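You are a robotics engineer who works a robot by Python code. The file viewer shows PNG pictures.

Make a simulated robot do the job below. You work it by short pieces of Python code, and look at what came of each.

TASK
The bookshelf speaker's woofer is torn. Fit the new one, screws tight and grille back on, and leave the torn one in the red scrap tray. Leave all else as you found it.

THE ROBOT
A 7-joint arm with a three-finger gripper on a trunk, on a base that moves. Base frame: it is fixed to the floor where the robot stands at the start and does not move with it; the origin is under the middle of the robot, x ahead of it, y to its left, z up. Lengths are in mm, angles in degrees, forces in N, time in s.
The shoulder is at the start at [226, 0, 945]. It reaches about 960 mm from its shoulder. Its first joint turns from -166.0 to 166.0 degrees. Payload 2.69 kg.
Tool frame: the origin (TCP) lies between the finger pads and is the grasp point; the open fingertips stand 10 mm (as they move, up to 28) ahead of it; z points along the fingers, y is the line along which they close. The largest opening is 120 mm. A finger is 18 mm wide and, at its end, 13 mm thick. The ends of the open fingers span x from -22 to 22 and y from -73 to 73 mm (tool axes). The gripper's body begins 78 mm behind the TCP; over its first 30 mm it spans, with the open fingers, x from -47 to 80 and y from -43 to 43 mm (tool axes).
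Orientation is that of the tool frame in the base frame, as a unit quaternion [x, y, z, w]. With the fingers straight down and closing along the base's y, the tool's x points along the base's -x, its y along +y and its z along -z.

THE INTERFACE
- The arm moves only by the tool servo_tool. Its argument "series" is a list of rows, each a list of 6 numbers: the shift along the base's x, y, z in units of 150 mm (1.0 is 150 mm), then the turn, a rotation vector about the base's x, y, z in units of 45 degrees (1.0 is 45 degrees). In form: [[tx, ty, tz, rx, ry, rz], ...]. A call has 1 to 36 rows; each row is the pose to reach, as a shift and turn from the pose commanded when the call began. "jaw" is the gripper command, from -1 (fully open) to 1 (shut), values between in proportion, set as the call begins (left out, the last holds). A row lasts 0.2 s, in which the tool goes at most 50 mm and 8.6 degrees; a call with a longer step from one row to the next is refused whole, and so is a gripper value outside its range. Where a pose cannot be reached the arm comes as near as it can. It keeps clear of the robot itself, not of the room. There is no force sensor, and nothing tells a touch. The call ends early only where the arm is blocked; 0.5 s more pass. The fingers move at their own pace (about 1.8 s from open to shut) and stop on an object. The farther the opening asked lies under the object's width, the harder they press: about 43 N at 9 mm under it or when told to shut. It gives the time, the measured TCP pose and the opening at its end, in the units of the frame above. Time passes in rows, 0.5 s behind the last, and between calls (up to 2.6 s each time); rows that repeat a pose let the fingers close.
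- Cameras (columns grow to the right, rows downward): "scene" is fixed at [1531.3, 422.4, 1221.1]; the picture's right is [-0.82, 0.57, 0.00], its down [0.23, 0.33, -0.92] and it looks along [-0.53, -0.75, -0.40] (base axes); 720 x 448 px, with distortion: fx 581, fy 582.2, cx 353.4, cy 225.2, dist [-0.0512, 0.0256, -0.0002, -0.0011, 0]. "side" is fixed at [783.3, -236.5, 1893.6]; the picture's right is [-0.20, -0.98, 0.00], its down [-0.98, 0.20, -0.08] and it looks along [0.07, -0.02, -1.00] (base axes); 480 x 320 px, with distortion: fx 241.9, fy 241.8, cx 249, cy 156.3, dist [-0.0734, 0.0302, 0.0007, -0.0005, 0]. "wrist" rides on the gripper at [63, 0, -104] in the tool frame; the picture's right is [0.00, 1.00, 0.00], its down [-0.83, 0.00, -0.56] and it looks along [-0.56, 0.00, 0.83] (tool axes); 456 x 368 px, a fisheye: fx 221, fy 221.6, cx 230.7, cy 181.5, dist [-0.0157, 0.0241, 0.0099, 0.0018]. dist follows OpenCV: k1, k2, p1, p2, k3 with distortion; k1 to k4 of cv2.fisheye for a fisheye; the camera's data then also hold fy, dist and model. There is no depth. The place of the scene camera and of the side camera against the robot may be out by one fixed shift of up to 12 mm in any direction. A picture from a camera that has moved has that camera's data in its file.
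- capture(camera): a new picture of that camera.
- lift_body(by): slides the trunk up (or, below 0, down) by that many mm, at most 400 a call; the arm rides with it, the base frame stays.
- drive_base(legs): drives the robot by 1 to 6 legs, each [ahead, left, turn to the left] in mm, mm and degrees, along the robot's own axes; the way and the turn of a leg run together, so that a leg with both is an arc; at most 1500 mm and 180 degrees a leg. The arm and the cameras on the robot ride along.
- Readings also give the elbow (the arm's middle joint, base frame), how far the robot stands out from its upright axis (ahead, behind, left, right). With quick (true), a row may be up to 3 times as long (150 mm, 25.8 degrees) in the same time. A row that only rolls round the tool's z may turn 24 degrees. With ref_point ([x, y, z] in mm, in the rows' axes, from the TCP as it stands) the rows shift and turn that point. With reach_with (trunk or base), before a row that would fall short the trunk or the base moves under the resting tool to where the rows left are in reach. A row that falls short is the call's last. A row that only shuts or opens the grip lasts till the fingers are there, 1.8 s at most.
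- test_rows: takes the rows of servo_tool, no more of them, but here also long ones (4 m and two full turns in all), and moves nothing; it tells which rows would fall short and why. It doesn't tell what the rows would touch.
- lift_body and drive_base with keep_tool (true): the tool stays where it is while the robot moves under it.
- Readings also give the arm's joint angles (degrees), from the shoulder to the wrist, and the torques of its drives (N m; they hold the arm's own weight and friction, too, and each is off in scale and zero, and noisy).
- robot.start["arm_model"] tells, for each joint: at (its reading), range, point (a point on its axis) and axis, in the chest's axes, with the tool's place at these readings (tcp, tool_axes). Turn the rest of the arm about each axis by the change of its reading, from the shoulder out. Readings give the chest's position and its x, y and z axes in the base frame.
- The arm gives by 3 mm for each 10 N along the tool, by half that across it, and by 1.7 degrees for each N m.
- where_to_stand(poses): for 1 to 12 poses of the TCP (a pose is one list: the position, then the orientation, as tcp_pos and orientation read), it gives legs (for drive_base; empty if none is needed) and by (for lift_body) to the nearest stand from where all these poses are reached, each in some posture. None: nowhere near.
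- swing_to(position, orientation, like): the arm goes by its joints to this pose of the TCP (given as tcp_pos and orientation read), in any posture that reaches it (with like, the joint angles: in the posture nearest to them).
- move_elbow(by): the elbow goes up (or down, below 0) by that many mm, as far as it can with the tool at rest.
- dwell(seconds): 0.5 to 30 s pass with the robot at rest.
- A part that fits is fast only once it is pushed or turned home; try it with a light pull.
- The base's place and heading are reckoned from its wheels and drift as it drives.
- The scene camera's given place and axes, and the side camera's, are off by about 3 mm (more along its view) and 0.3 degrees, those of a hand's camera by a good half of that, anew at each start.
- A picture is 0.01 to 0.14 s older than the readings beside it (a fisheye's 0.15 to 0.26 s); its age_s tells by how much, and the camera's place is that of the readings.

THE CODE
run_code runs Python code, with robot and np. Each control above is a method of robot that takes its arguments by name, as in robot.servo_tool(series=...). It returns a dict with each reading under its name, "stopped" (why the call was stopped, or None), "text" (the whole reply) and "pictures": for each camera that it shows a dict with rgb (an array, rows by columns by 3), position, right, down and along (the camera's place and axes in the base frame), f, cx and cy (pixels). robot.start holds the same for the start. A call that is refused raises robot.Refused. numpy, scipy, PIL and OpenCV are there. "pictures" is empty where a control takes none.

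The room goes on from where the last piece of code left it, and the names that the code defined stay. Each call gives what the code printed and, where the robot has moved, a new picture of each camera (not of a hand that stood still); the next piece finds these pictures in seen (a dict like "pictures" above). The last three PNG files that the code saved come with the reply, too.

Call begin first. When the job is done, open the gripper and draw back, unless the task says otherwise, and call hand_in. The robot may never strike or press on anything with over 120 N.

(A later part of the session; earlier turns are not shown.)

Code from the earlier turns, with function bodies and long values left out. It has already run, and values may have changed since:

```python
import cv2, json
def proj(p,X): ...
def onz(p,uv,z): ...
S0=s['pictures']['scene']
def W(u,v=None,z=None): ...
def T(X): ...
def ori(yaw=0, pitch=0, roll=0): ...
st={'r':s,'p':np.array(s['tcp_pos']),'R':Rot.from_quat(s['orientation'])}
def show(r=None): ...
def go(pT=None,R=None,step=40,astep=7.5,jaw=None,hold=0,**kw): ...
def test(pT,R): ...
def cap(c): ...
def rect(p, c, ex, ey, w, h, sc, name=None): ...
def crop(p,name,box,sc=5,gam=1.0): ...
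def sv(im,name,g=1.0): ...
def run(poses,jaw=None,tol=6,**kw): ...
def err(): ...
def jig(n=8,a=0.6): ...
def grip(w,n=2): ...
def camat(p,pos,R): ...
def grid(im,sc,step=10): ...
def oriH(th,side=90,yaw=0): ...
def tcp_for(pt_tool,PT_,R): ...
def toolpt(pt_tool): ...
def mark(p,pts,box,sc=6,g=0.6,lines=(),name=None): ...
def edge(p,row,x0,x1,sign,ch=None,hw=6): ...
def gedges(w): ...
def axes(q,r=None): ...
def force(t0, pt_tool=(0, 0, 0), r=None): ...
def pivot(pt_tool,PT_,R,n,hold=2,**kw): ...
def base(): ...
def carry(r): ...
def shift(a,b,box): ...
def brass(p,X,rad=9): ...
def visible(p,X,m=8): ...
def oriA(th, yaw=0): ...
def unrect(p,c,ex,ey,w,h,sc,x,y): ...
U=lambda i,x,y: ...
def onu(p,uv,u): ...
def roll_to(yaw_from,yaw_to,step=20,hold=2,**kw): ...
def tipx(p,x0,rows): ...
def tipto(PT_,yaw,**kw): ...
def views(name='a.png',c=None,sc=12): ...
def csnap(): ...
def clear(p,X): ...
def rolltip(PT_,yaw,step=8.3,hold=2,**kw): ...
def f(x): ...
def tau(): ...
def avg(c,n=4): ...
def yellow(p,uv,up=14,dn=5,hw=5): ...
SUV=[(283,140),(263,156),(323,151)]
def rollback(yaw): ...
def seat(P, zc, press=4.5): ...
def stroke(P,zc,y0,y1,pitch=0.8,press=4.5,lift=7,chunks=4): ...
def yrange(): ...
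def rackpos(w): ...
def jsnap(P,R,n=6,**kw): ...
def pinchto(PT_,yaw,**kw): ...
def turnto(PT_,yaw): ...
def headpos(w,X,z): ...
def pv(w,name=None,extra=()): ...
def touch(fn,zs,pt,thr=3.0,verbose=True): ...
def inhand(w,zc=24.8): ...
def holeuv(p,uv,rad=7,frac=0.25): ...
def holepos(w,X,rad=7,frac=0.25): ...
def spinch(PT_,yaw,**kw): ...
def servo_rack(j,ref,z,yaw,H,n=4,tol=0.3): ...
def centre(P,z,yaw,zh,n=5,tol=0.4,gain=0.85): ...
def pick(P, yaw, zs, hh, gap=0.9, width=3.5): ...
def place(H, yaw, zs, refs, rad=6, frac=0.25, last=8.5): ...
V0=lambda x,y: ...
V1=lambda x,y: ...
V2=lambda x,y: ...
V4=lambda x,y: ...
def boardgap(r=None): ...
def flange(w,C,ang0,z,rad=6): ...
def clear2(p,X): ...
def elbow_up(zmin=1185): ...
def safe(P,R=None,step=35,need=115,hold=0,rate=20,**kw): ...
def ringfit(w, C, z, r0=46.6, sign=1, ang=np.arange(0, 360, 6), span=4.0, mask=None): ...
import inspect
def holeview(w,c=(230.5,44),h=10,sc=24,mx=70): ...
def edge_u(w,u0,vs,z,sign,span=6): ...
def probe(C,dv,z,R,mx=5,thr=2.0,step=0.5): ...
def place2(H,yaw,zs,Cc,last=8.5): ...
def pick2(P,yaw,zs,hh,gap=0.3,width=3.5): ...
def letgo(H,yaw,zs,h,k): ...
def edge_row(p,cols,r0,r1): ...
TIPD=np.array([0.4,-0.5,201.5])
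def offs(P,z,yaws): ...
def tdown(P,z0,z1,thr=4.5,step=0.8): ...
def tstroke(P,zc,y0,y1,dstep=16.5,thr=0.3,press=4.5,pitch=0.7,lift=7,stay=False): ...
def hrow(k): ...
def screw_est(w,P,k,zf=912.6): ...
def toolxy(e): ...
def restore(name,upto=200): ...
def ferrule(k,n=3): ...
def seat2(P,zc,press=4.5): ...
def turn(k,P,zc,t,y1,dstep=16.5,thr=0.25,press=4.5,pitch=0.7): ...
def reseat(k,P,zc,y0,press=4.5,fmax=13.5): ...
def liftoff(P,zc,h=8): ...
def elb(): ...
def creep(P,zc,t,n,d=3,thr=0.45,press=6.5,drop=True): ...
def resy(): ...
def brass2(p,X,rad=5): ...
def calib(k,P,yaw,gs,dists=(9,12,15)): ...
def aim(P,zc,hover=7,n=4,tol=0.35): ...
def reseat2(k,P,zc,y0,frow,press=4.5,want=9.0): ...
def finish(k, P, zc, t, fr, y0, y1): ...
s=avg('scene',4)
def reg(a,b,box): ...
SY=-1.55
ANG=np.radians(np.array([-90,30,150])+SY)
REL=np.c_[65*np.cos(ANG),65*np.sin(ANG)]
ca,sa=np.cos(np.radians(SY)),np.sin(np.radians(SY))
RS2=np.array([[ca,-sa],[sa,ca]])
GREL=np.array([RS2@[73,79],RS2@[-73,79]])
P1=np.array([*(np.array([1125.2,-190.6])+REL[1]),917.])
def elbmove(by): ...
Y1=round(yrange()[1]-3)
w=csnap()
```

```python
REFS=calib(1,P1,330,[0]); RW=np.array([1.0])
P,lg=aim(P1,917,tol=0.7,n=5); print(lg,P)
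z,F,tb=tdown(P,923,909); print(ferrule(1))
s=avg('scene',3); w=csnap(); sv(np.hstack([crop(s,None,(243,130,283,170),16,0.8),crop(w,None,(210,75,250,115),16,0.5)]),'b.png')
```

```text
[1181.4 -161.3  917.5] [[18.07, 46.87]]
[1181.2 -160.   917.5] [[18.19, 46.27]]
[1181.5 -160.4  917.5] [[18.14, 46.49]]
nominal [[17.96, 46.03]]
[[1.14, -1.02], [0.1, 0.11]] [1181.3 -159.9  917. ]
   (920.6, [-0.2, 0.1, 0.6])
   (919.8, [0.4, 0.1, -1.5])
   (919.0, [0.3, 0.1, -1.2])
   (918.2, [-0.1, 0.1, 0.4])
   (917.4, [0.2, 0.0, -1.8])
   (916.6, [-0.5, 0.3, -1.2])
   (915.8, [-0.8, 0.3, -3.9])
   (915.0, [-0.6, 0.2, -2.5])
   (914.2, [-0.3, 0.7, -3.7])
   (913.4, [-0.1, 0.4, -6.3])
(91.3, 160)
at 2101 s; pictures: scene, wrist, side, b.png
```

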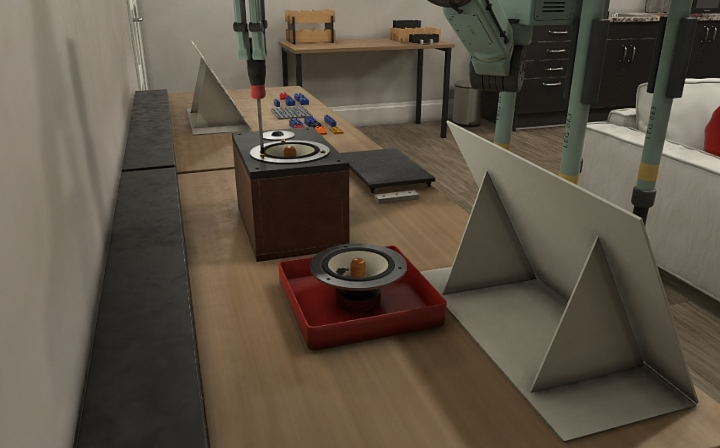

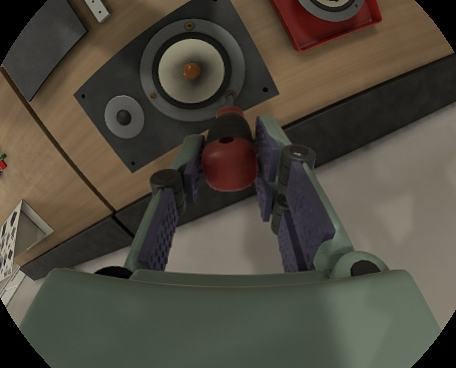

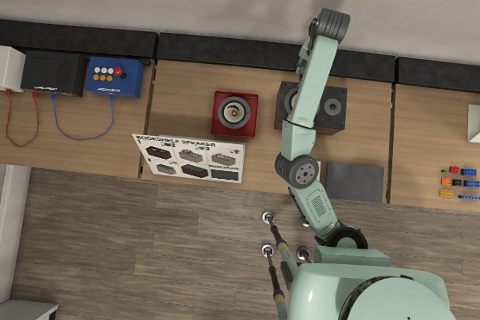

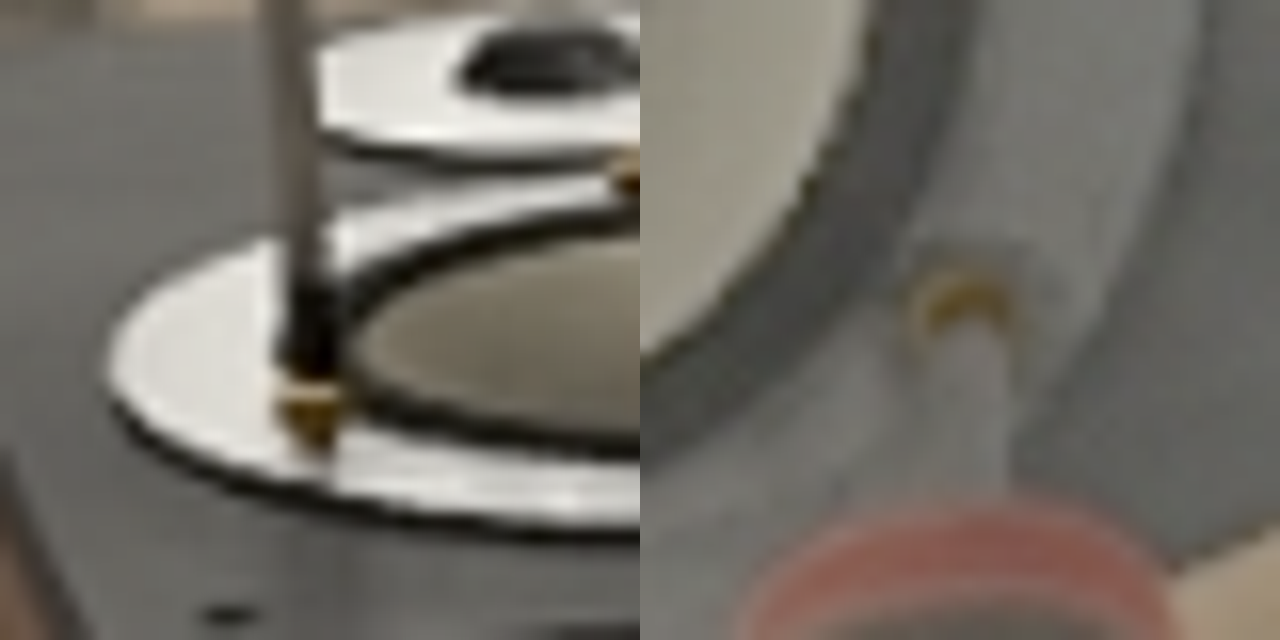

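```python
zc=916.2; t=tb; tipto([P[0],P[1],zc-4.5],330,hold=2,tol=12); print(force(t,TIPD)); fr=ferrule(1)[0]
zc,hit=turn(1,P,zc,t,56,pitch=1.0,thr=0.2)
for i in range(6):
    if hit: break
    P,zc,t,fr,ok=reseat2(1,P,zc,330,fr)
    if not ok: break
    zc,hit=turn(1,P,zc,t,56,dstep=16.5 if i<3 else 12,pitch=1.0,thr=0.2)
show(); print(hit,ok)
```

```text
[ -0.1   0.2 -11.1]
turned 330 -> 56.0 zc 915.44 Fz -10.9 -7.7 ferrule (91.22, 160) (91.55, 178) 
   tau7 0.03 0.02 -0.04 0.02 0.02 0.03 -0.06 0.04 -0.03 0.01 -0.05 0.03 -0.07 0.05 -0.01 0.03 0.03
aim [[-0.27, 0.06]] F [ 0.6 -0.1 -9.7] ferrule (91.6, 159)
turned 330 -> 56.0 zc 914.68 Fz -9.5 -7.0 ferrule (91.62, 159) (91.86, 179) 
   tau7 0.03 0.02 0.01 -0.04 0.02 0.03 -0.01 0.02 0.05 0.01 -0.01 -0.03 0.04 -0.01 -0.06 0.04 0.01
aim [[0.96, -1.42], [-0.18, -0.41]] F [-1.6  0.  -4.9] ferrule (91.88, 161)
   more 912.9 [-1.3 -0.1 -9.8]
turned 330 -> 56.0 zc 912.13 Fz -10.5 -8.1 ferrule (91.89, 159) (92.27, 177) 
   tau7 0.03 -0.01 0.02 0.02 0.03 0.06 0.01 0.05 0.02 0.04 0.01 0.01 0.02 -0.01 0.02 -0.02 0.02
aim [[-0.2, 0.29]] F [-0.9 -0.5 -7.4] ferrule (92.28, 159)
   more 911.4 [-1.6 -0.4 -9.6]
turned 330 -> 56.0 zc 910.68 Fz -9.6 -8.6 ferrule (92.34, 162) (92.5, 178) 
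   tau7 -0.03 0.00 0.06 -0.01 0.03 -0.01 0.05 0.01 0.07 0.05 0.03 0.00 0.05 0.07 0.02 -0.03 0.05
aim [[0.32, 1.07], [0.01, -0.14]] F [-0.1 -0.5 -8.8] ferrule (92.79, 162)
turned 330 -> 56.0 zc 909.92 Fz -8.5 -7.3 ferrule (92.76, 162) (92.9, 177) 
   tau7 0.02 -0.03 0.00 -0.05 0.01 0.01 0.02 0.03 0.00 -0.01 -0.03 0.01 0.01 0.03 -0.05 0.00 -0.02 -0.02 0.05 -0.03 -0.02 -0.02 -0.03
aim [[0.12, -0.77]] F [-0.6 -0.1 -8.2] ferrule (93.06, 162)
turned 330 -> 103.7 zc 909.29 Fz -8.9 -5.5 ferrule (93.09, 161) (93.03, 179) HIT
   tau7 0.04 0.00 0.03 0.06 0.04 0.01 0.04 0.08 0.03 0.06 0.02 0.09 0.07 0.13 0.15 0.13 0.20 0.15 0.24
t 2241.9 T [1180.6 -159.8 1114.8] ypr [104.1   0.5  -0.3] grip 33.5 stopped None
   q [-45.8, 114.7, 74.9, 55.2, 77.2, 115.5, 60.5] tau [0.64, 25.9, -4.36, -1.79, -0.41, 0.77, 0.13] elbowT [ 862.2 -105.3 1186.1]
True True
at 2242 s; pictures: scene, wrist, side
```

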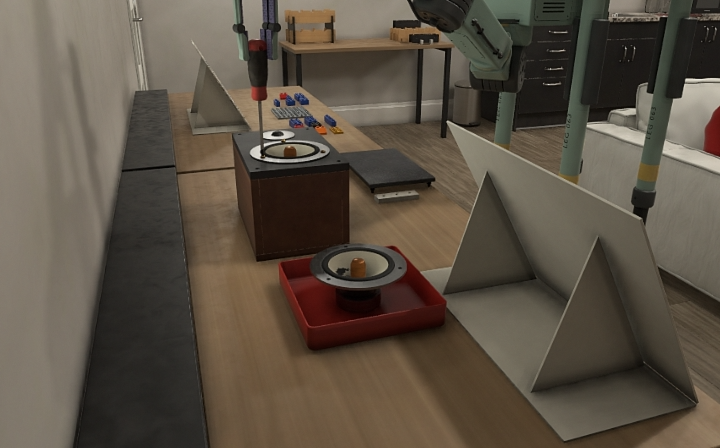

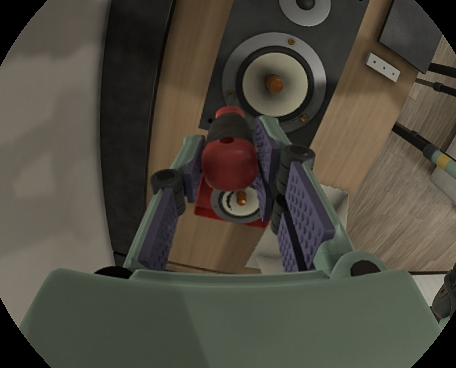

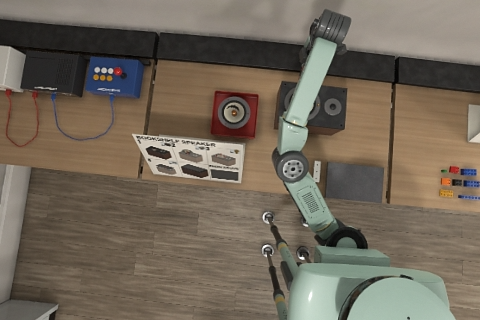

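```python
def unload(P,zc,t):
    for i in range(6):
        if tau()[6]-t[6]<0.08: break
        rolltip([P[0],P[1],zc-6],st['yaw']+1.5,hold=1,tol=14)
def finish(k,P,zc,t,fr,y0,y1):
    for rep in range(3):
        last=0; out=[]; home=False
        while st['yaw']>y1+0.1:
            d=7 if last<0.3 else (3.5 if last<0.41 else 1.3)
            if st['yaw']>y0-14 and rep>0: d=min(d,3)
            y=max(st['yaw']-d,y1); rolltip([P[0],P[1],zc-6],y,hold=1 if d<7 else 0,tol=14); tq=tau()[6]-t[6]; out.append((y,tq,force(t,TIPD)[2])); last=max(tq,0.8*last+0.2*tq)
            if tq>0.68: home=True; break
        print(' '.join('%.0f:%.2f'%o[:2] for o in out),'| Fz',np.mean([o[2] for o in out[-4:]]).round(1),'grip',st['r']['grip_width'],ferrule(k,2),'HOME' if home else '')
        unload(P,zc,t)
        if home: return P,zc,True
        P,zc,t,fr,ok=reseat2(k,P,zc,y0,fr)
        if not ok: break
    return P,zc,False
P,zc,home=finish(1,P,zc,t,fr,330,56); print(tau()[6]-t[6])
for z in (zc,zc+4,zc+10,zc+25):
    tipto([P[0],P[1],z],st['yaw'],step=3,hold=2,tol=14); print(round(z,1),force(t,TIPD),err()[0])
resy(); print(toolpt(TIPD))
s=avg('scene',6); print([yellow(s,u,up=4) for u in SUV]); crop(s,'b.png',(245,120,335,170),12,0.7)
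```

```text
97:0.18 90:0.22 83:0.18 76:0.23 69:0.20 62:0.30 58:0.28 56:0.27 | Fz -7.7 grip 33.5 (93.19, 177) 
t 2254.6 T [1181.4 -160.1 1123.9] ypr [-30.2   0.1   0.2] grip 32.7 stopped None
   q [-45.8, 124.2, 92.2, 52.8, 60.6, 108.2, -160.8] tau [0.64, 29.03, -5.11, -4.69, -0.04, 0.09, -0.03] elbowT [ 843.6 -128.6 1230.3]
Traceback (most recent call last):
  File "code159", line 6, in aim
    tipto([P[0],P[1],zc+hover],y,hold=3); w=camat(avg('wrist',2),st['p'],st['R'])
    ~~~~~^^^^^^^^^^^^^^^^^^^^^^^^^^^^^^^
  File "code54", line 10, in tipto
    R=ori(yaw,0); return go(np.array(PT_,float)-T(R.apply(TIPD)),R,**kw)
                         ~~^^^^^^^^^^^^^^^^^^^^^^^^^^^^^^^^^^^^^^^^^^^^^
  File "code3", line 49, in go
    return run(poses,jaw,**kw)
  File "code13", line 19, in run
    show(r); raise RuntimeError('OFF by %s mm %s deg'%(T(ev),T(er)))
             ^^^^^^^^^^^^^^^^^^^^^^^^^^^^^^^^^^^^^^^^^^^^^^^^^^^^^^^
RuntimeError: OFF by [ 1.  -0.3  6.1] mm [ 0.1 -0.1 -0.2] deg
at 2255 s; pictures: scene, wrist, side
```

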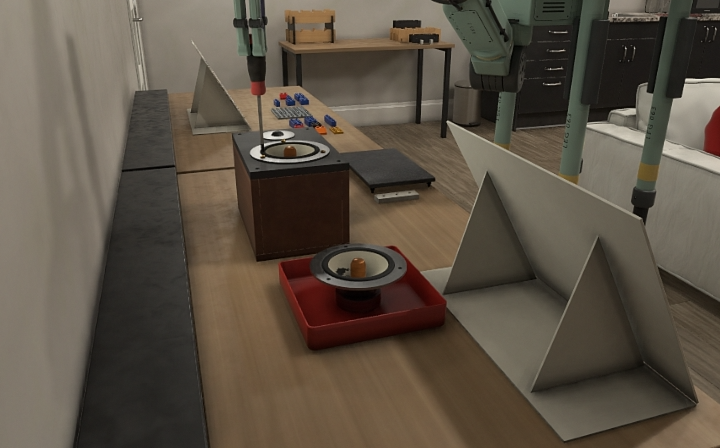

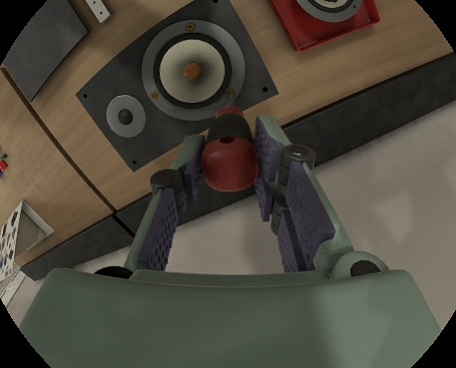

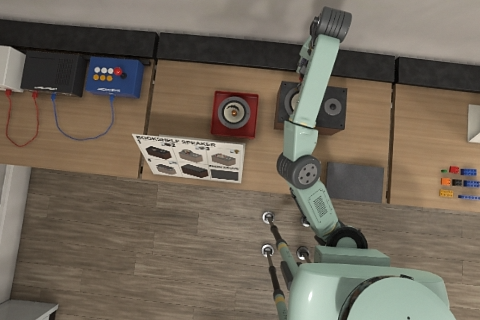

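```python
resy(); print(toolpt(TIPD),st['yaw']); zc=913.8
P,zc,t,fr,ok=reseat2(1,P,zc,330,93.15)
if ok:
    o=creep(P,zc,t,4,d=2.5,thr=0.6,press=6)
    P,zc,home=finish(1,P,zc,t,fr,330,56); print(tau()[6]-t[6],home)
```

```text
resync [ 0.8  0.4 -0.3] [-0.1  0.   0.1]
[1182.1 -159.7  922.1] 330
aim [[-1.19, 0.65], [-0.39, 0.19]] F [-0.9 -0.5 -9.7] ferrule (93.21, 159)
327.5:0.14/15 325:0.27/16 322.5:0.27/16 320:0.31/15 grip 32.7 twist 1.15
313:0.28 306:0.30 302:0.39 299:0.35 296:0.38 292:0.43 291:0.30 287:0.38 284:0.38 280:0.32 277:0.40 273:0.40 270:0.43 268:0.43 267:0.45 266:0.48 264:0.31 263:0.41 262:0.46 261:0.46 259:0.49 258:0.46 257:0.47 255:0.27 254:0.27 251:0.55 249:0.54 248:0.52 247:0.54 245:0.48 244:0.52 243:0.50 241:0.53 240:0.34 239:0.44 238:0.51 236:0.57 235:0.42 234:0.59 232:0.40 231:0.50 230:0.75 | Fz -12.5 grip 33.2 (93.07, 172) HOME
0.03 True
at 2293 s; pictures: scene, wrist, side
```

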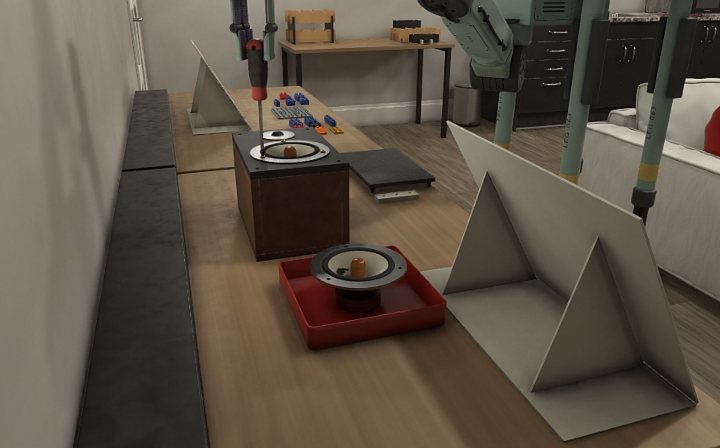

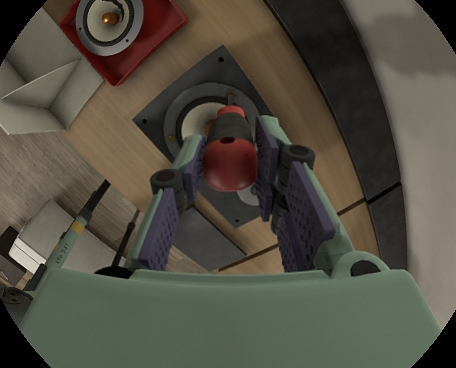

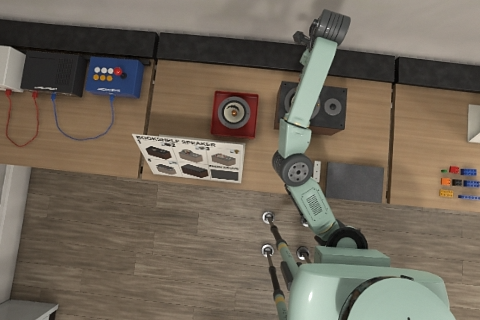

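```python
print(st['yaw']); o=creep(P,zc,t,10,d=0.8,thr=0.8,press=6,drop=False)
unload(P,zc,t); print(st['yaw'],tau()[6]-t[6])
for z in (zc,zc+4,zc+10,zc+24):
    tipto([P[0],P[1],z],st['yaw'],step=3,hold=2,tol=14); print(round(z,1),force(t,TIPD),err()[0])
resy(); print(toolpt(TIPD))
s=avg('scene',6); print([yellow(s,u,up=4) for u in SUV]); crop(s,'b.png',(245,120,335,170),12,0.7)
```

```text
232.79999999999967
232:0.10/13 231.2:0.39/13 230.4:0.61/12 229.6:0.73/12 228.8:0.93/13 grip 33.2 twist 2.96
233.2999999999996 -0.009999999999999995
913.8 [ 0.8  0.8 -0.1] [ 0.2  0.6 -0.1]
917.8 [ 1.3 -0.   1.9] [-0.5  0.1 -0.9]
923.8 [1.4 0.1 0.2] [-0.7  0.1 -1. ]
937.8 [1.5 0.2 0.7] [ 0.5 -0.7 -0.5]
resync [-0.2  1.2  0.1] [0. 0. 0.]
[1180.5 -158.9  937.4]
[array([283.1, 140.3, 253.1]), array([262.8, 155.6, 226. ]), array([322.4, 151.1, 112.2])]
at 2304 s; pictures: scene, wrist, side, b.png
```

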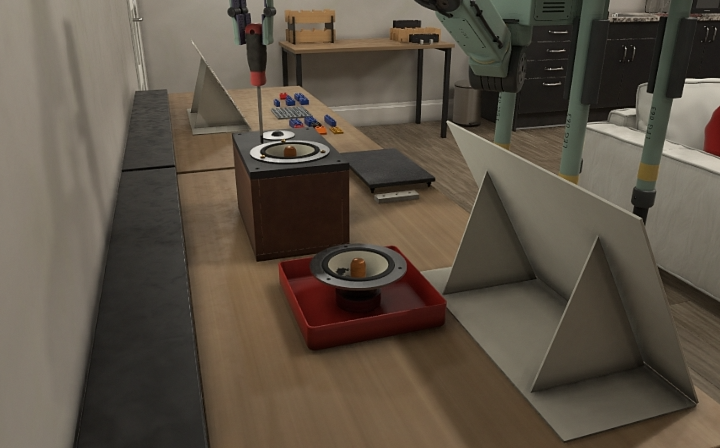

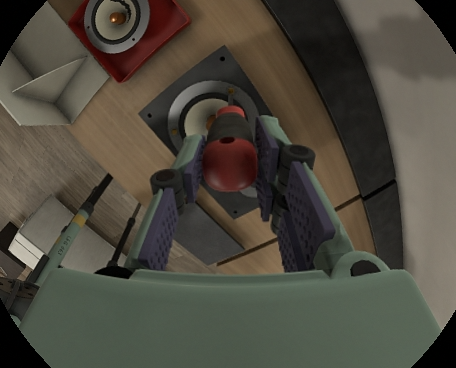

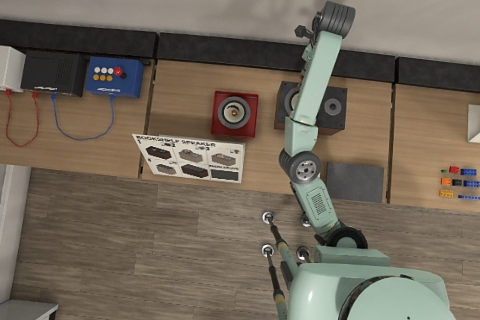

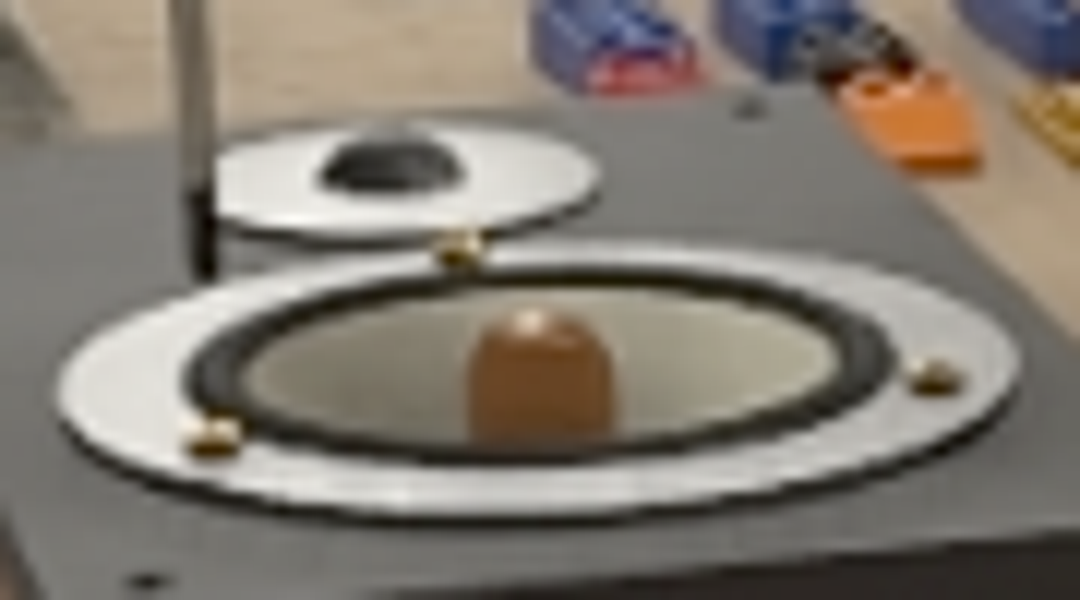

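```python
rolltip([1121,-214,948],179); show(); print(toolpt(TIPD))
carry(robot.drive_base(legs=[[-448,48,0]])); print(boardgap())
for P_,R_ in (([700,-170,1080],ori(179,0)),):
    print(test(P_,R_)); go(P_,R_,step=25)
show()
print(test([740,-170,1010],oriA(45,-1.3)))
```

```text
t 2306.4 T [1120.5 -216.7 1150.9] ypr [179.   -0.2   0.1] grip 33.2 stopped None
   q [-52.9, 119.8, 71.0, 70.7, 65.4, 115.3, -27.3] tau [0.79, 25.43, -6.38, -3.72, -0.05, 0.07, -0.11] elbowT [ 821.9  -94.  1215.7]
[1121. -214.  948.]
t 2309.4 T [ 663.7 -168.6 1149.9] ypr [178.9  -0.2   0.1] grip 32.8 stopped None
   q [-52.8, 119.8, 71.1, 70.6, 65.5, 115.2, -27.3] tau [-0.26, 25.43, -6.74, -3.22, -0.06, -0.14, -0.11] elbowT [ 367.3  -45.6 1216.3]
base [ -69.3 -271.7] -17.1 chest z 1029.1 [-605.0, 8.0]
[592, 502, 359]
every row is in reach
t 2311.2 T [ 700.6 -172.4 1079.9] ypr [178.9  -0.    0.1] grip 32.8 stopped None
   q [-50.2, 114.2, 76.3, 71.8, 69.9, 109.4, -26.9] tau [0.78, 27.75, -7.24, -3.55, 0.03, 0.17, -0.05] elbowT [ 388.6  -41.  1185.3]
every row is in reach
at 2311 s; pictures: scene, wrist, side
```

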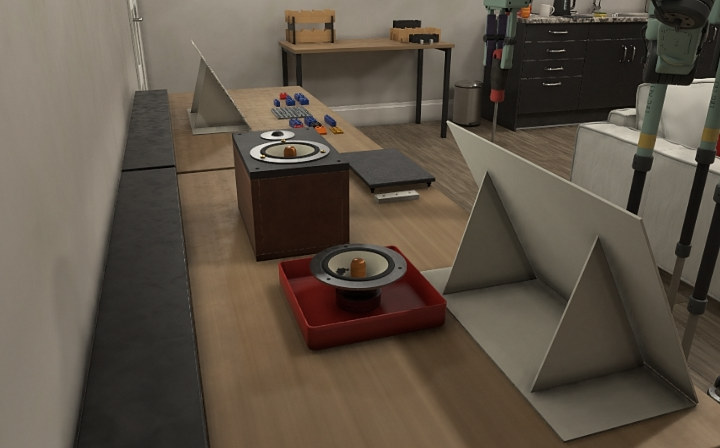

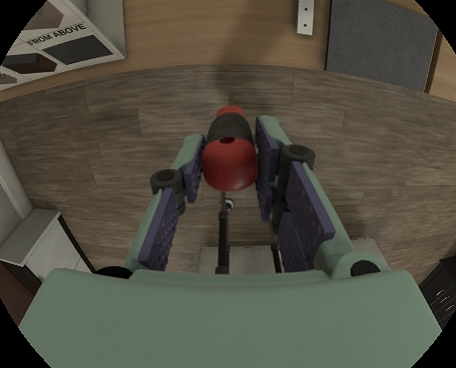

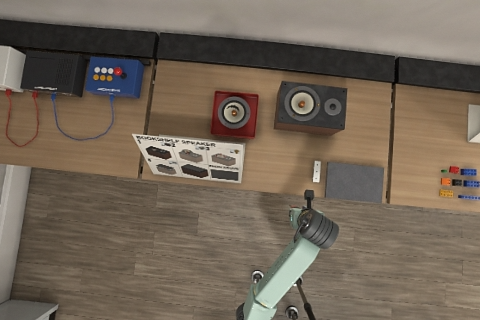

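```python
go([740,-170,1010],oriA(45,-1.3),step=25); show()
Ra=oriA(4.2,-1.0)
print(test([700,-143,970],Ra)); go([700,-143,970],Ra,step=25); show()
carry(robot.lift_body(by=-140))
print(test([700,-143,762],Ra)); go([697,-143,790],Ra,step=12,hold=2); jig(6); show()
w=camat(avg('wrist',4),st['p'],st['R'])
for cols in ((100,120),(335,355)):
    e=edge_row(w,cols,175,205); print(e,T(onz(w,[np.mean(cols),e],741.5)))
crop(w,'a.png',(180,70,280,210),5,0.7)
```

```text
t 2313.0 T [ 740.5 -170.8 1008.7] ypr [178.3 -45.2   0. ] grip 32.8 stopped None
   q [-72.2, 101.0, 74.6, 113.1, 104.9, 66.2, -46.3] tau [0.71, 22.19, -10.4, -3.36, 0.8, -1.29, -0.08] elbowT [ 294.6   52.3 1105.9]
every row is in reach
t 2315.0 T [ 700.7 -143.6  970.7] ypr [-179.7  -85.7    1.5] grip 32.8 stopped None
   q [-90.0, 53.8, 81.5, 135.3, 162.7, 48.1, -41.8] tau [1.11, 16.18, -6.84, 4.28, 0.84, -1.91, -0.08] elbowT [188.6  21.6 820.2]
t 2317.2 T [ 700.  -143.9  830.4] ypr [-179.4  -85.5    2. ] grip 32.8 stopped None
   q [-89.9, 53.5, 81.4, 135.2, 162.5, 48.1, -41.4] tau [-0.07, 15.08, -7.01, 4.02, 1.0, -2.23, -0.05] elbowT [189.4  24.8 678.3]
base [ -69.6 -271.6] -17.1 chest z 888.6 [-465.0, 148.0]
every row is in reach
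resync [ 0.3 -0.7  0.7] [ 0.2 -0.3  0.2]
t 2321.6 T [ 696.2 -143.7  791.2] ypr [175.9 -86.2  -3.3] grip 32.8 stopped None
   q [-93.3, 37.1, 82.7, 134.6, 162.0, 46.7, -24.1] tau [0.56, 11.96, -4.77, 6.36, 0.49, -2.54, -0.07] elbowT [177.5 -48.8 602. ]
190.46666666666667 [737.4 -32.8 741.5]
192.20568400770713 [ 731.8 -248.2  741.5]
at 2322 s; pictures: scene, wrist, side, a.png
```

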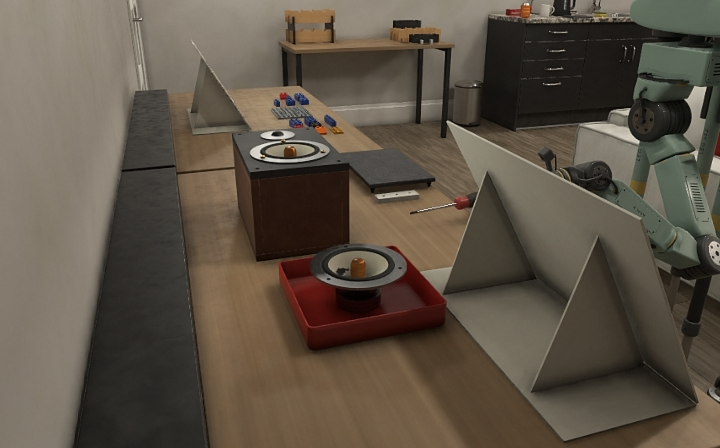

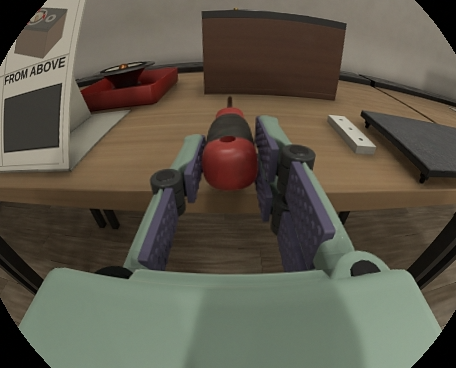

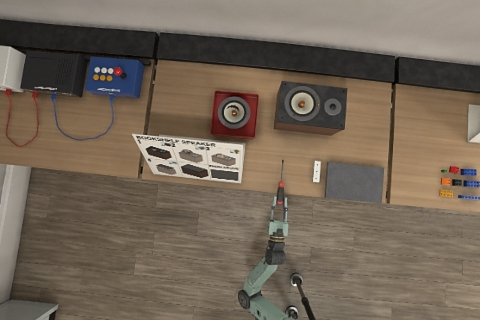

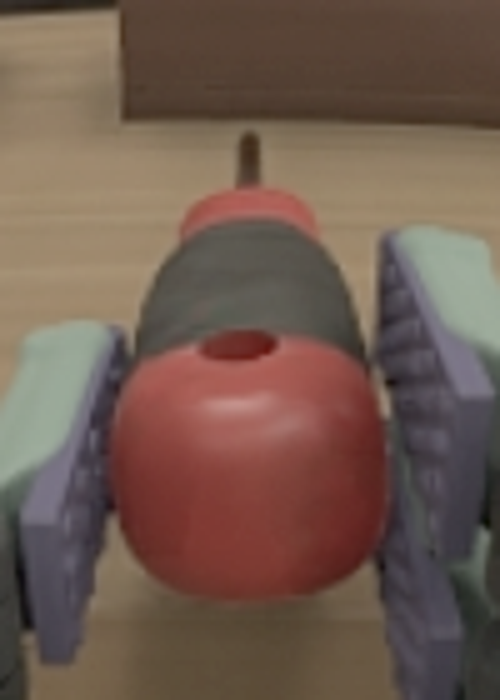

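```python
Ra2=oriA(3.0,-1.0)
go([702.5,-143,768],Ra2,step=6,hold=2); go([702.5,-143,766],Ra2,hold=2); t0=tau()
for z in np.arange(764,756,-1.0):
    go([702.5,-143,z],Ra2,hold=2); F=force(t0,(0,0,40)); print(z,F,err()[0])
    if F[2]<-2.2: break
w=csnap(); crop(w,'a.png',(160,70,300,220),5,0.7)
```

```text
764.0 [-1.4 -0.2 -0.1] [-0.  -0.3 -1.9]
763.0 [-1.4 -0.  -0.3] [ 0.8  0.8 -1.4]
762.0 [ 0.1 -0.7  0.2] [ 0.8  1.2 -0.8]
761.0 [-2.  -0.5 -0.1] [-0.3  0.9  0. ]
760.0 [-0.6 -0.4  0.1] [-0.2  1.   0.8]
759.0 [ 0.5 -0.5  0. ] [-0.1  0.3 -1.8]
758.0 [-1.1 -0.8 -2.7] [-0.1  0.3 -1.3]
at 2329 s; pictures: scene, wrist, side, a.png
```

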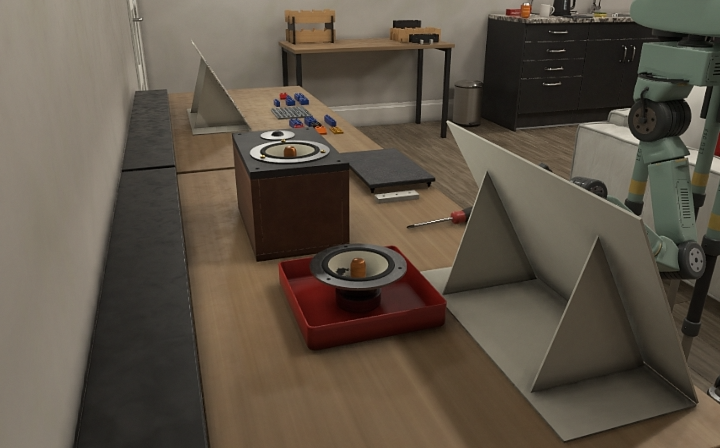

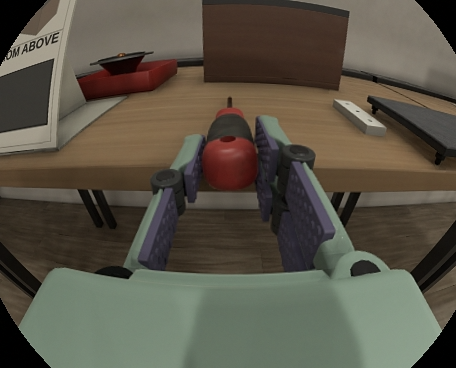

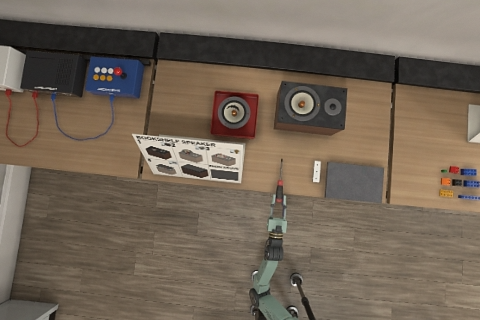

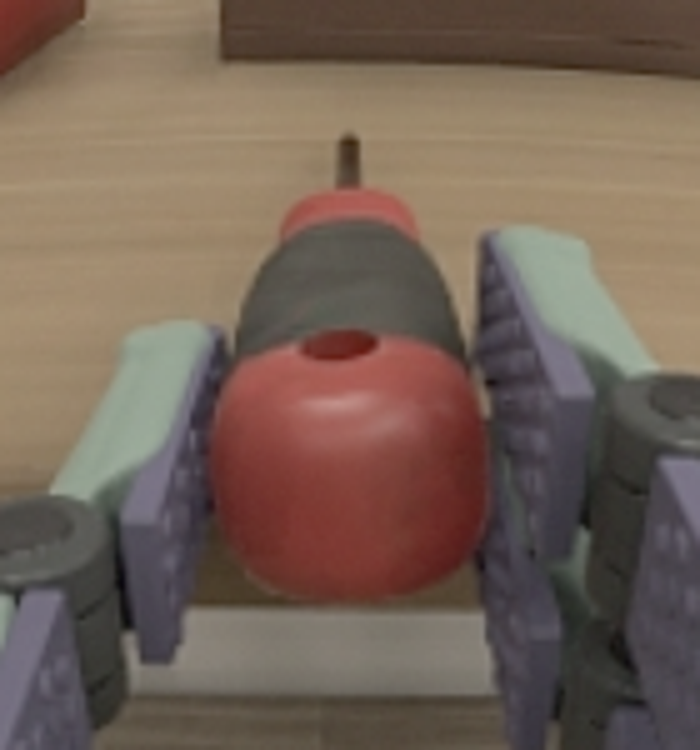

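```python
go([702.5,-143,758.5],Ra2,hold=1)
grip(52,6); i1=crop(csnap(),None,(160,70,300,220),4,0.7)
go([660,-142.3,762],Ra2,step=10,hold=1); i2=crop(csnap(),None,(160,70,300,220),4,0.7); sv(np.hstack([i1,i2]),'b.png')
go([660,-142,805],Ra2,step=20); go([690,-143,850],oriA(45,-1.0),step=25); show()
Rd=ori(179,0); go([735,-143,850],Rd,step=25,hold=2); jig(6); show()
w=camat(avg('wrist',4),st['p'],st['R'])
im=rect(w,[770,-143,758],[0,-1,0],[-1,0,0],100,180,5); sv(grid(im,5,10),'a.png',0.7)
```

```text
t 2335.0 T [ 691.2 -141.4  847.8] ypr [178.7 -44.8  -0.3] grip 51.7 stopped None
   q [-66.9, 68.7, 53.3, 121.8, 122.1, 96.1, -32.7] tau [0.3, 21.36, -6.62, 1.24, 0.61, -1.34, -0.07] elbowT [314.   36.3 775.8]
resync [ 0.7  2.1 -0.1] [-0.  -0.  -0.2]
t 2340.2 T [ 736.  -140.6  848.2] ypr [178.8  -0.    0. ] grip 51.7 stopped None
   q [-49.5, 104.4, 78.4, 71.5, 79.6, 105.2, -23.6] tau [0.13, 28.74, -7.58, -1.76, 0.01, -0.07, -0.1] elbowT [407.2 -30.3 983.2]
at 2340 s; pictures: scene, wrist, side, b.png, a.png
```

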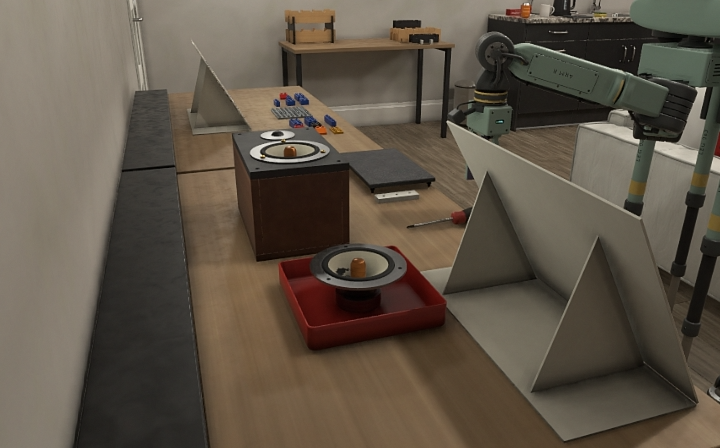

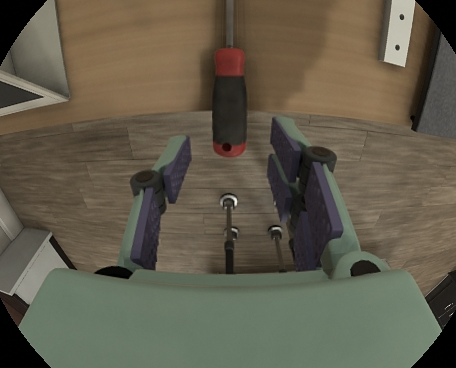

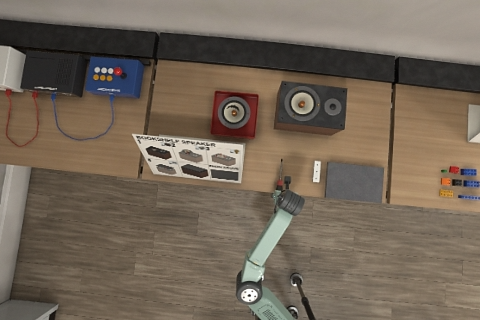

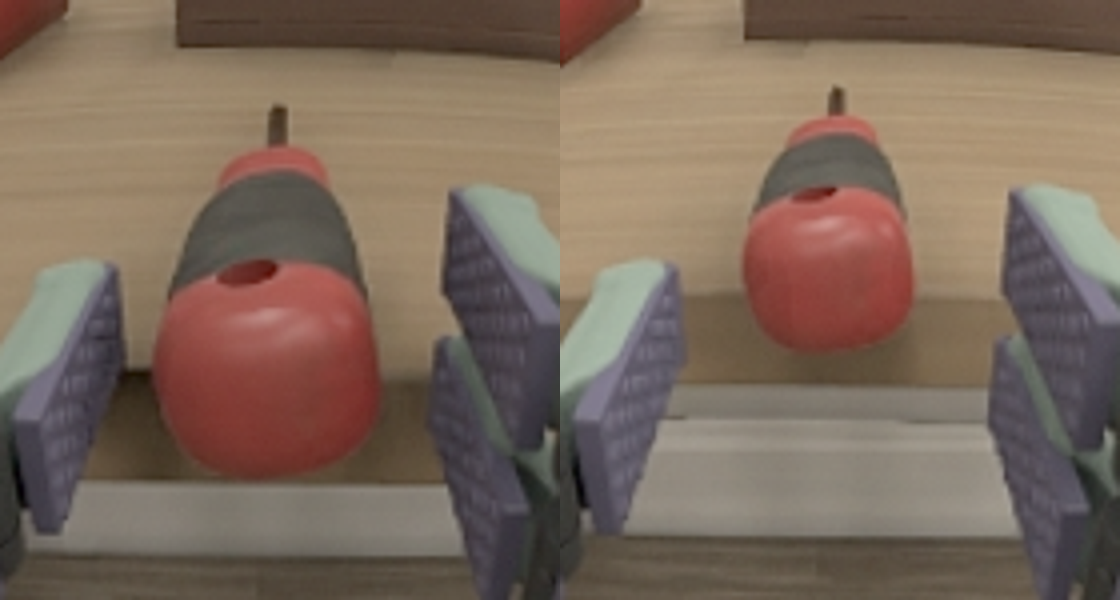

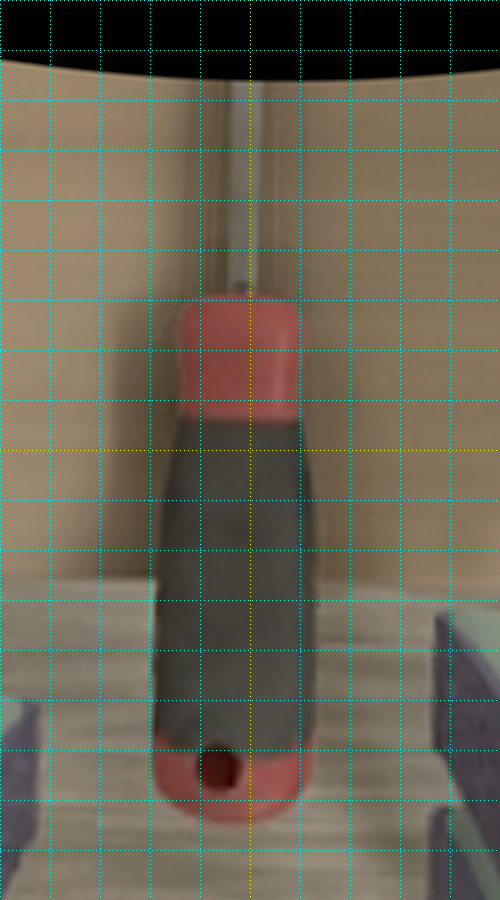

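```python
Rd=ori(178.9,0)
go([742,-140.5,800],Rd,step=15,hold=1); t0=tau(); go([742,-140.5,775.5],Rd,step=6,hold=2); print(force(t0),err())
r=run([(st['p'],st['R'])]*7,jaw=1.0,tol=8); show(); print(force(t0)); wDa=csnap()
go([742,-140.5,790],Rd,step=4,hold=1); go([742,-150,860],Rd,step=20,hold=1); show(); wDb=csnap()
sv(np.hstack([crop(wDa,None,(160,0,300,220),3,0.7),crop(wDb,None,(160,0,300,220),3,0.7)]),'a.png')
sv(np.hstack([crop(S0,None,(165,150,265,230),6,0.7),crop(cap('scene'),None,(165,150,265,230),6,0.7)]),'b.png')
```

```text
[-0.5 -0.1  1.4] (array([-1.3, -0.8,  0.7]), array([0.1, 0. , 0.5]))
t 2345.5 T [ 740.7 -141.4  776.3] ypr [179.4  -0.1  -0.1] grip 33.6 stopped None
   q [-50.6, 99.0, 82.4, 75.6, 83.1, 99.5, -25.4] tau [0.49, 29.04, -8.34, -1.63, -0.01, 0.08, -0.08] elbowT [405.8 -18.9 949.1]
[-0.4  0.4  0.8]
t 2348.1 T [ 742.7 -150.5  859.7] ypr [179.5   0.1   0. ] grip 33.6 stopped None
   q [-47.2, 105.7, 78.9, 68.6, 78.9, 105.8, -23.7] tau [0.0, 29.96, -7.92, -1.67, -0.07, -0.04, -0.04] elbowT [413.4 -42.2 990.5]
at 2348 s; pictures: scene, wrist, side, a.png, b.png
```

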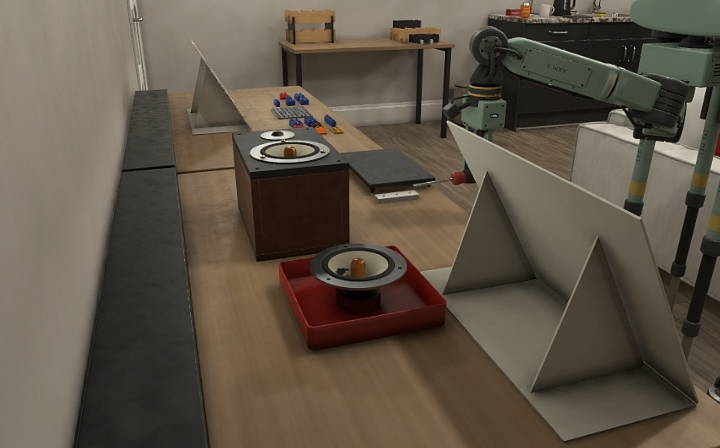

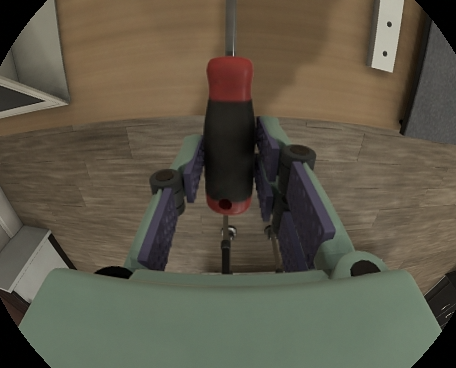

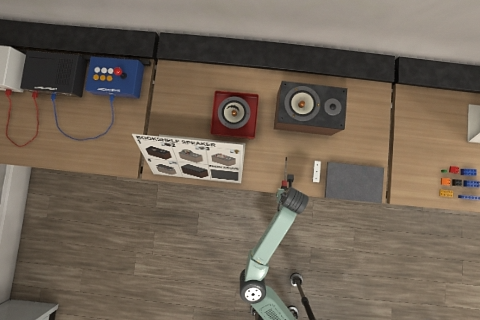

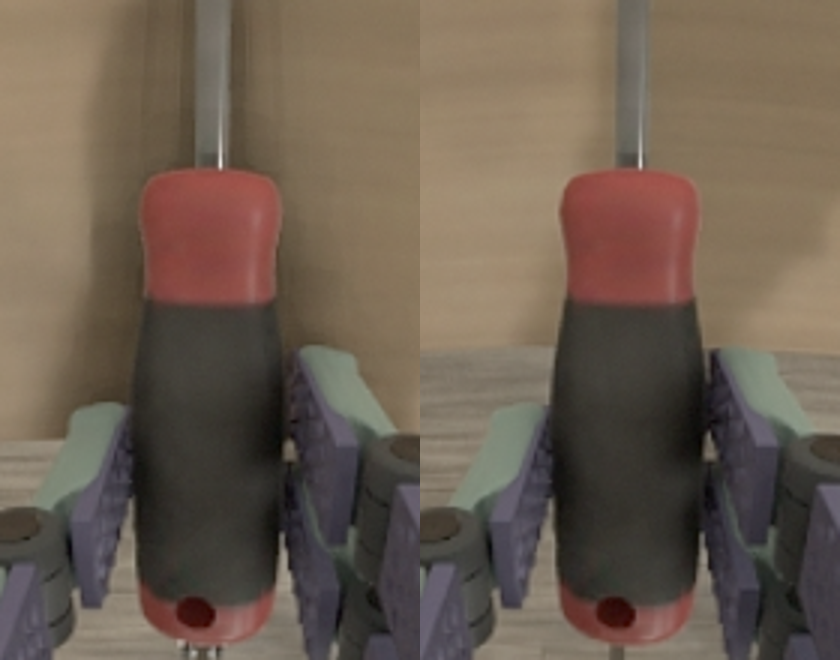

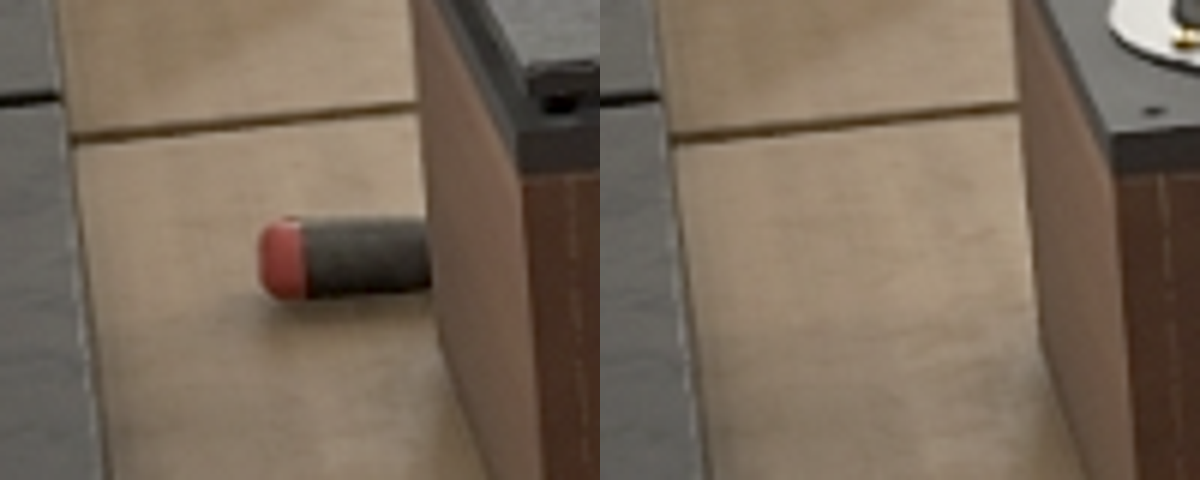

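```python
carry(robot.lift_body(by=140))
go([742,-150,1000],ori(90,0),astep=8); go([742,-150,1000],ori(-1,0),astep=8,hold=1); show()
carry(robot.drive_base(legs=[[200,-292,0],[255,0,0]])); print(boardgap())
Rp=ori(-1,0); print(test([1228,-440,776],Rp))
w=csnap(); print(ringfit(w,[1125,-190],912.6,span=8,ang=np.arange(0,360,4)))
```

```text
t 2350.4 T [ 742.8 -151.4  997.4] ypr [179.5   0.1   0. ] grip 33.6 stopped None
   q [-47.3, 105.6, 79.3, 68.8, 78.8, 105.4, -23.7] tau [1.04, 30.76, -8.24, -2.16, -0.15, 0.13, -0.05] elbowT [ 415.4  -38.2 1132.3]
base [ -69.6 -271.6] -17.1 chest z 1028.2 [-605.0, 8.0]
t 2356.0 T [ 741.7 -149.7 1002.5] ypr [-1.5  0.1  0. ] grip 33.2 stopped None
   q [-47.2, 104.2, 76.6, 68.8, 81.1, 107.2, 157.0] tau [0.04, 30.65, -7.74, -1.58, 0.01, -0.01, -0.11] elbowT [ 414.5  -40.  1126.2]
t 2360.6 T [1201.6 -431.2 1001.3] ypr [-1.2 -0.2 -0.4] grip 33.2 stopped None
   q [-47.1, 104.1, 76.6, 68.5, 80.9, 107.3, 156.9] tau [1.33, 29.96, -7.29, -1.68, -0.12, 0.29, -0.04] elbowT [ 874.  -320.5 1119.9]
base [ 392.7 -549.3] -16.9 chest z 1027.2 [-606.0, 8.0]
[378, 378, 544]
every row is in reach
(array([1130.4, -191.5,   46.3]), 53, np.float64(0.17))
at 2361 s; pictures: scene, wrist, side
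```

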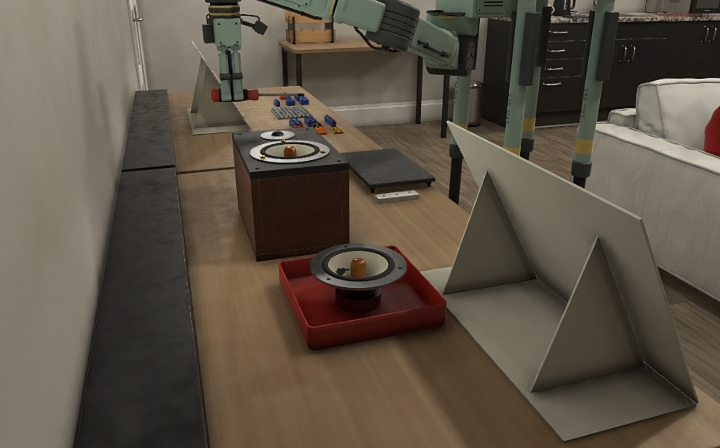

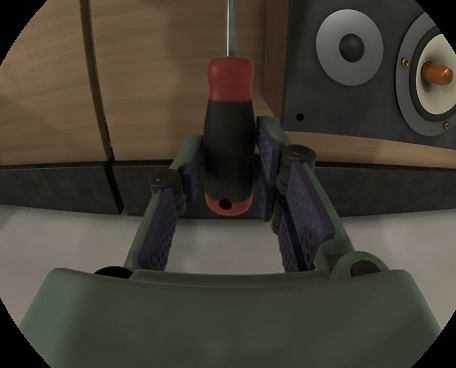

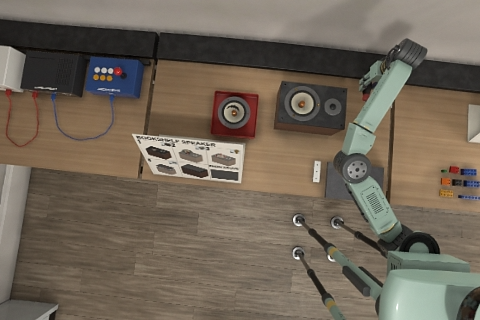

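```python
print(holepos(w,T(onz(w,[300,117],909.7)),5,0.4),T(onz(w,[281.5,131],909.7)),T(onz(w,[289,5],909.7)))
go([1232,-442,1000],Rp,step=15,hold=1); t0=tau()
for z in (950,900,860,820,790):
    go([1232,-442,z],Rp,step=15,hold=1); print(z,force(t0),err()[0],st['r']['joint angles'][6])
jig(6); show()
s=avg('scene',3); sv(np.hstack([crop(S0,None,(165,120,265,230),6,0.7),crop(s,None,(165,120,265,230),6,0.7)]),'b.png')
```

```text
[1198.6 -365.8  909.7] [1213.8 -382.5  909.7] [1096.1 -380.9  909.7]
950 [-0.6 -0.1  2. ] [-2.1  0.3 -1.7] 158.0
900 [0.1 0.1 2.5] [-0.8  0.2 -0.6] 156.8
860 [ 0.1 -0.1  2.3] [-0.7  1.1 -0.3] 156.2
820 [0.6 0.  0.8] [-1.1  1.5  0.1] 155.8
790 [ 0.2 -0.3  2.6] [-0.4  0.2  0. ] 155.8
resync [-0.9  0.7  0.4] [ 0.1  0.1 -0.3]
t 2370.4 T [1229.8 -441.   790.5] ypr [-1.3 -0.1  0.1] grip 33.2 stopped None
   q [-45.8, 88.8, 88.7, 71.5, 91.6, 90.9, 155.7] tau [0.12, 30.71, -8.48, -0.13, -0.05, 0.04, -0.09] elbowT [ 891.3 -319.4 1020.9]
at 2370 s; pictures: scene, wrist, side, b.png
```

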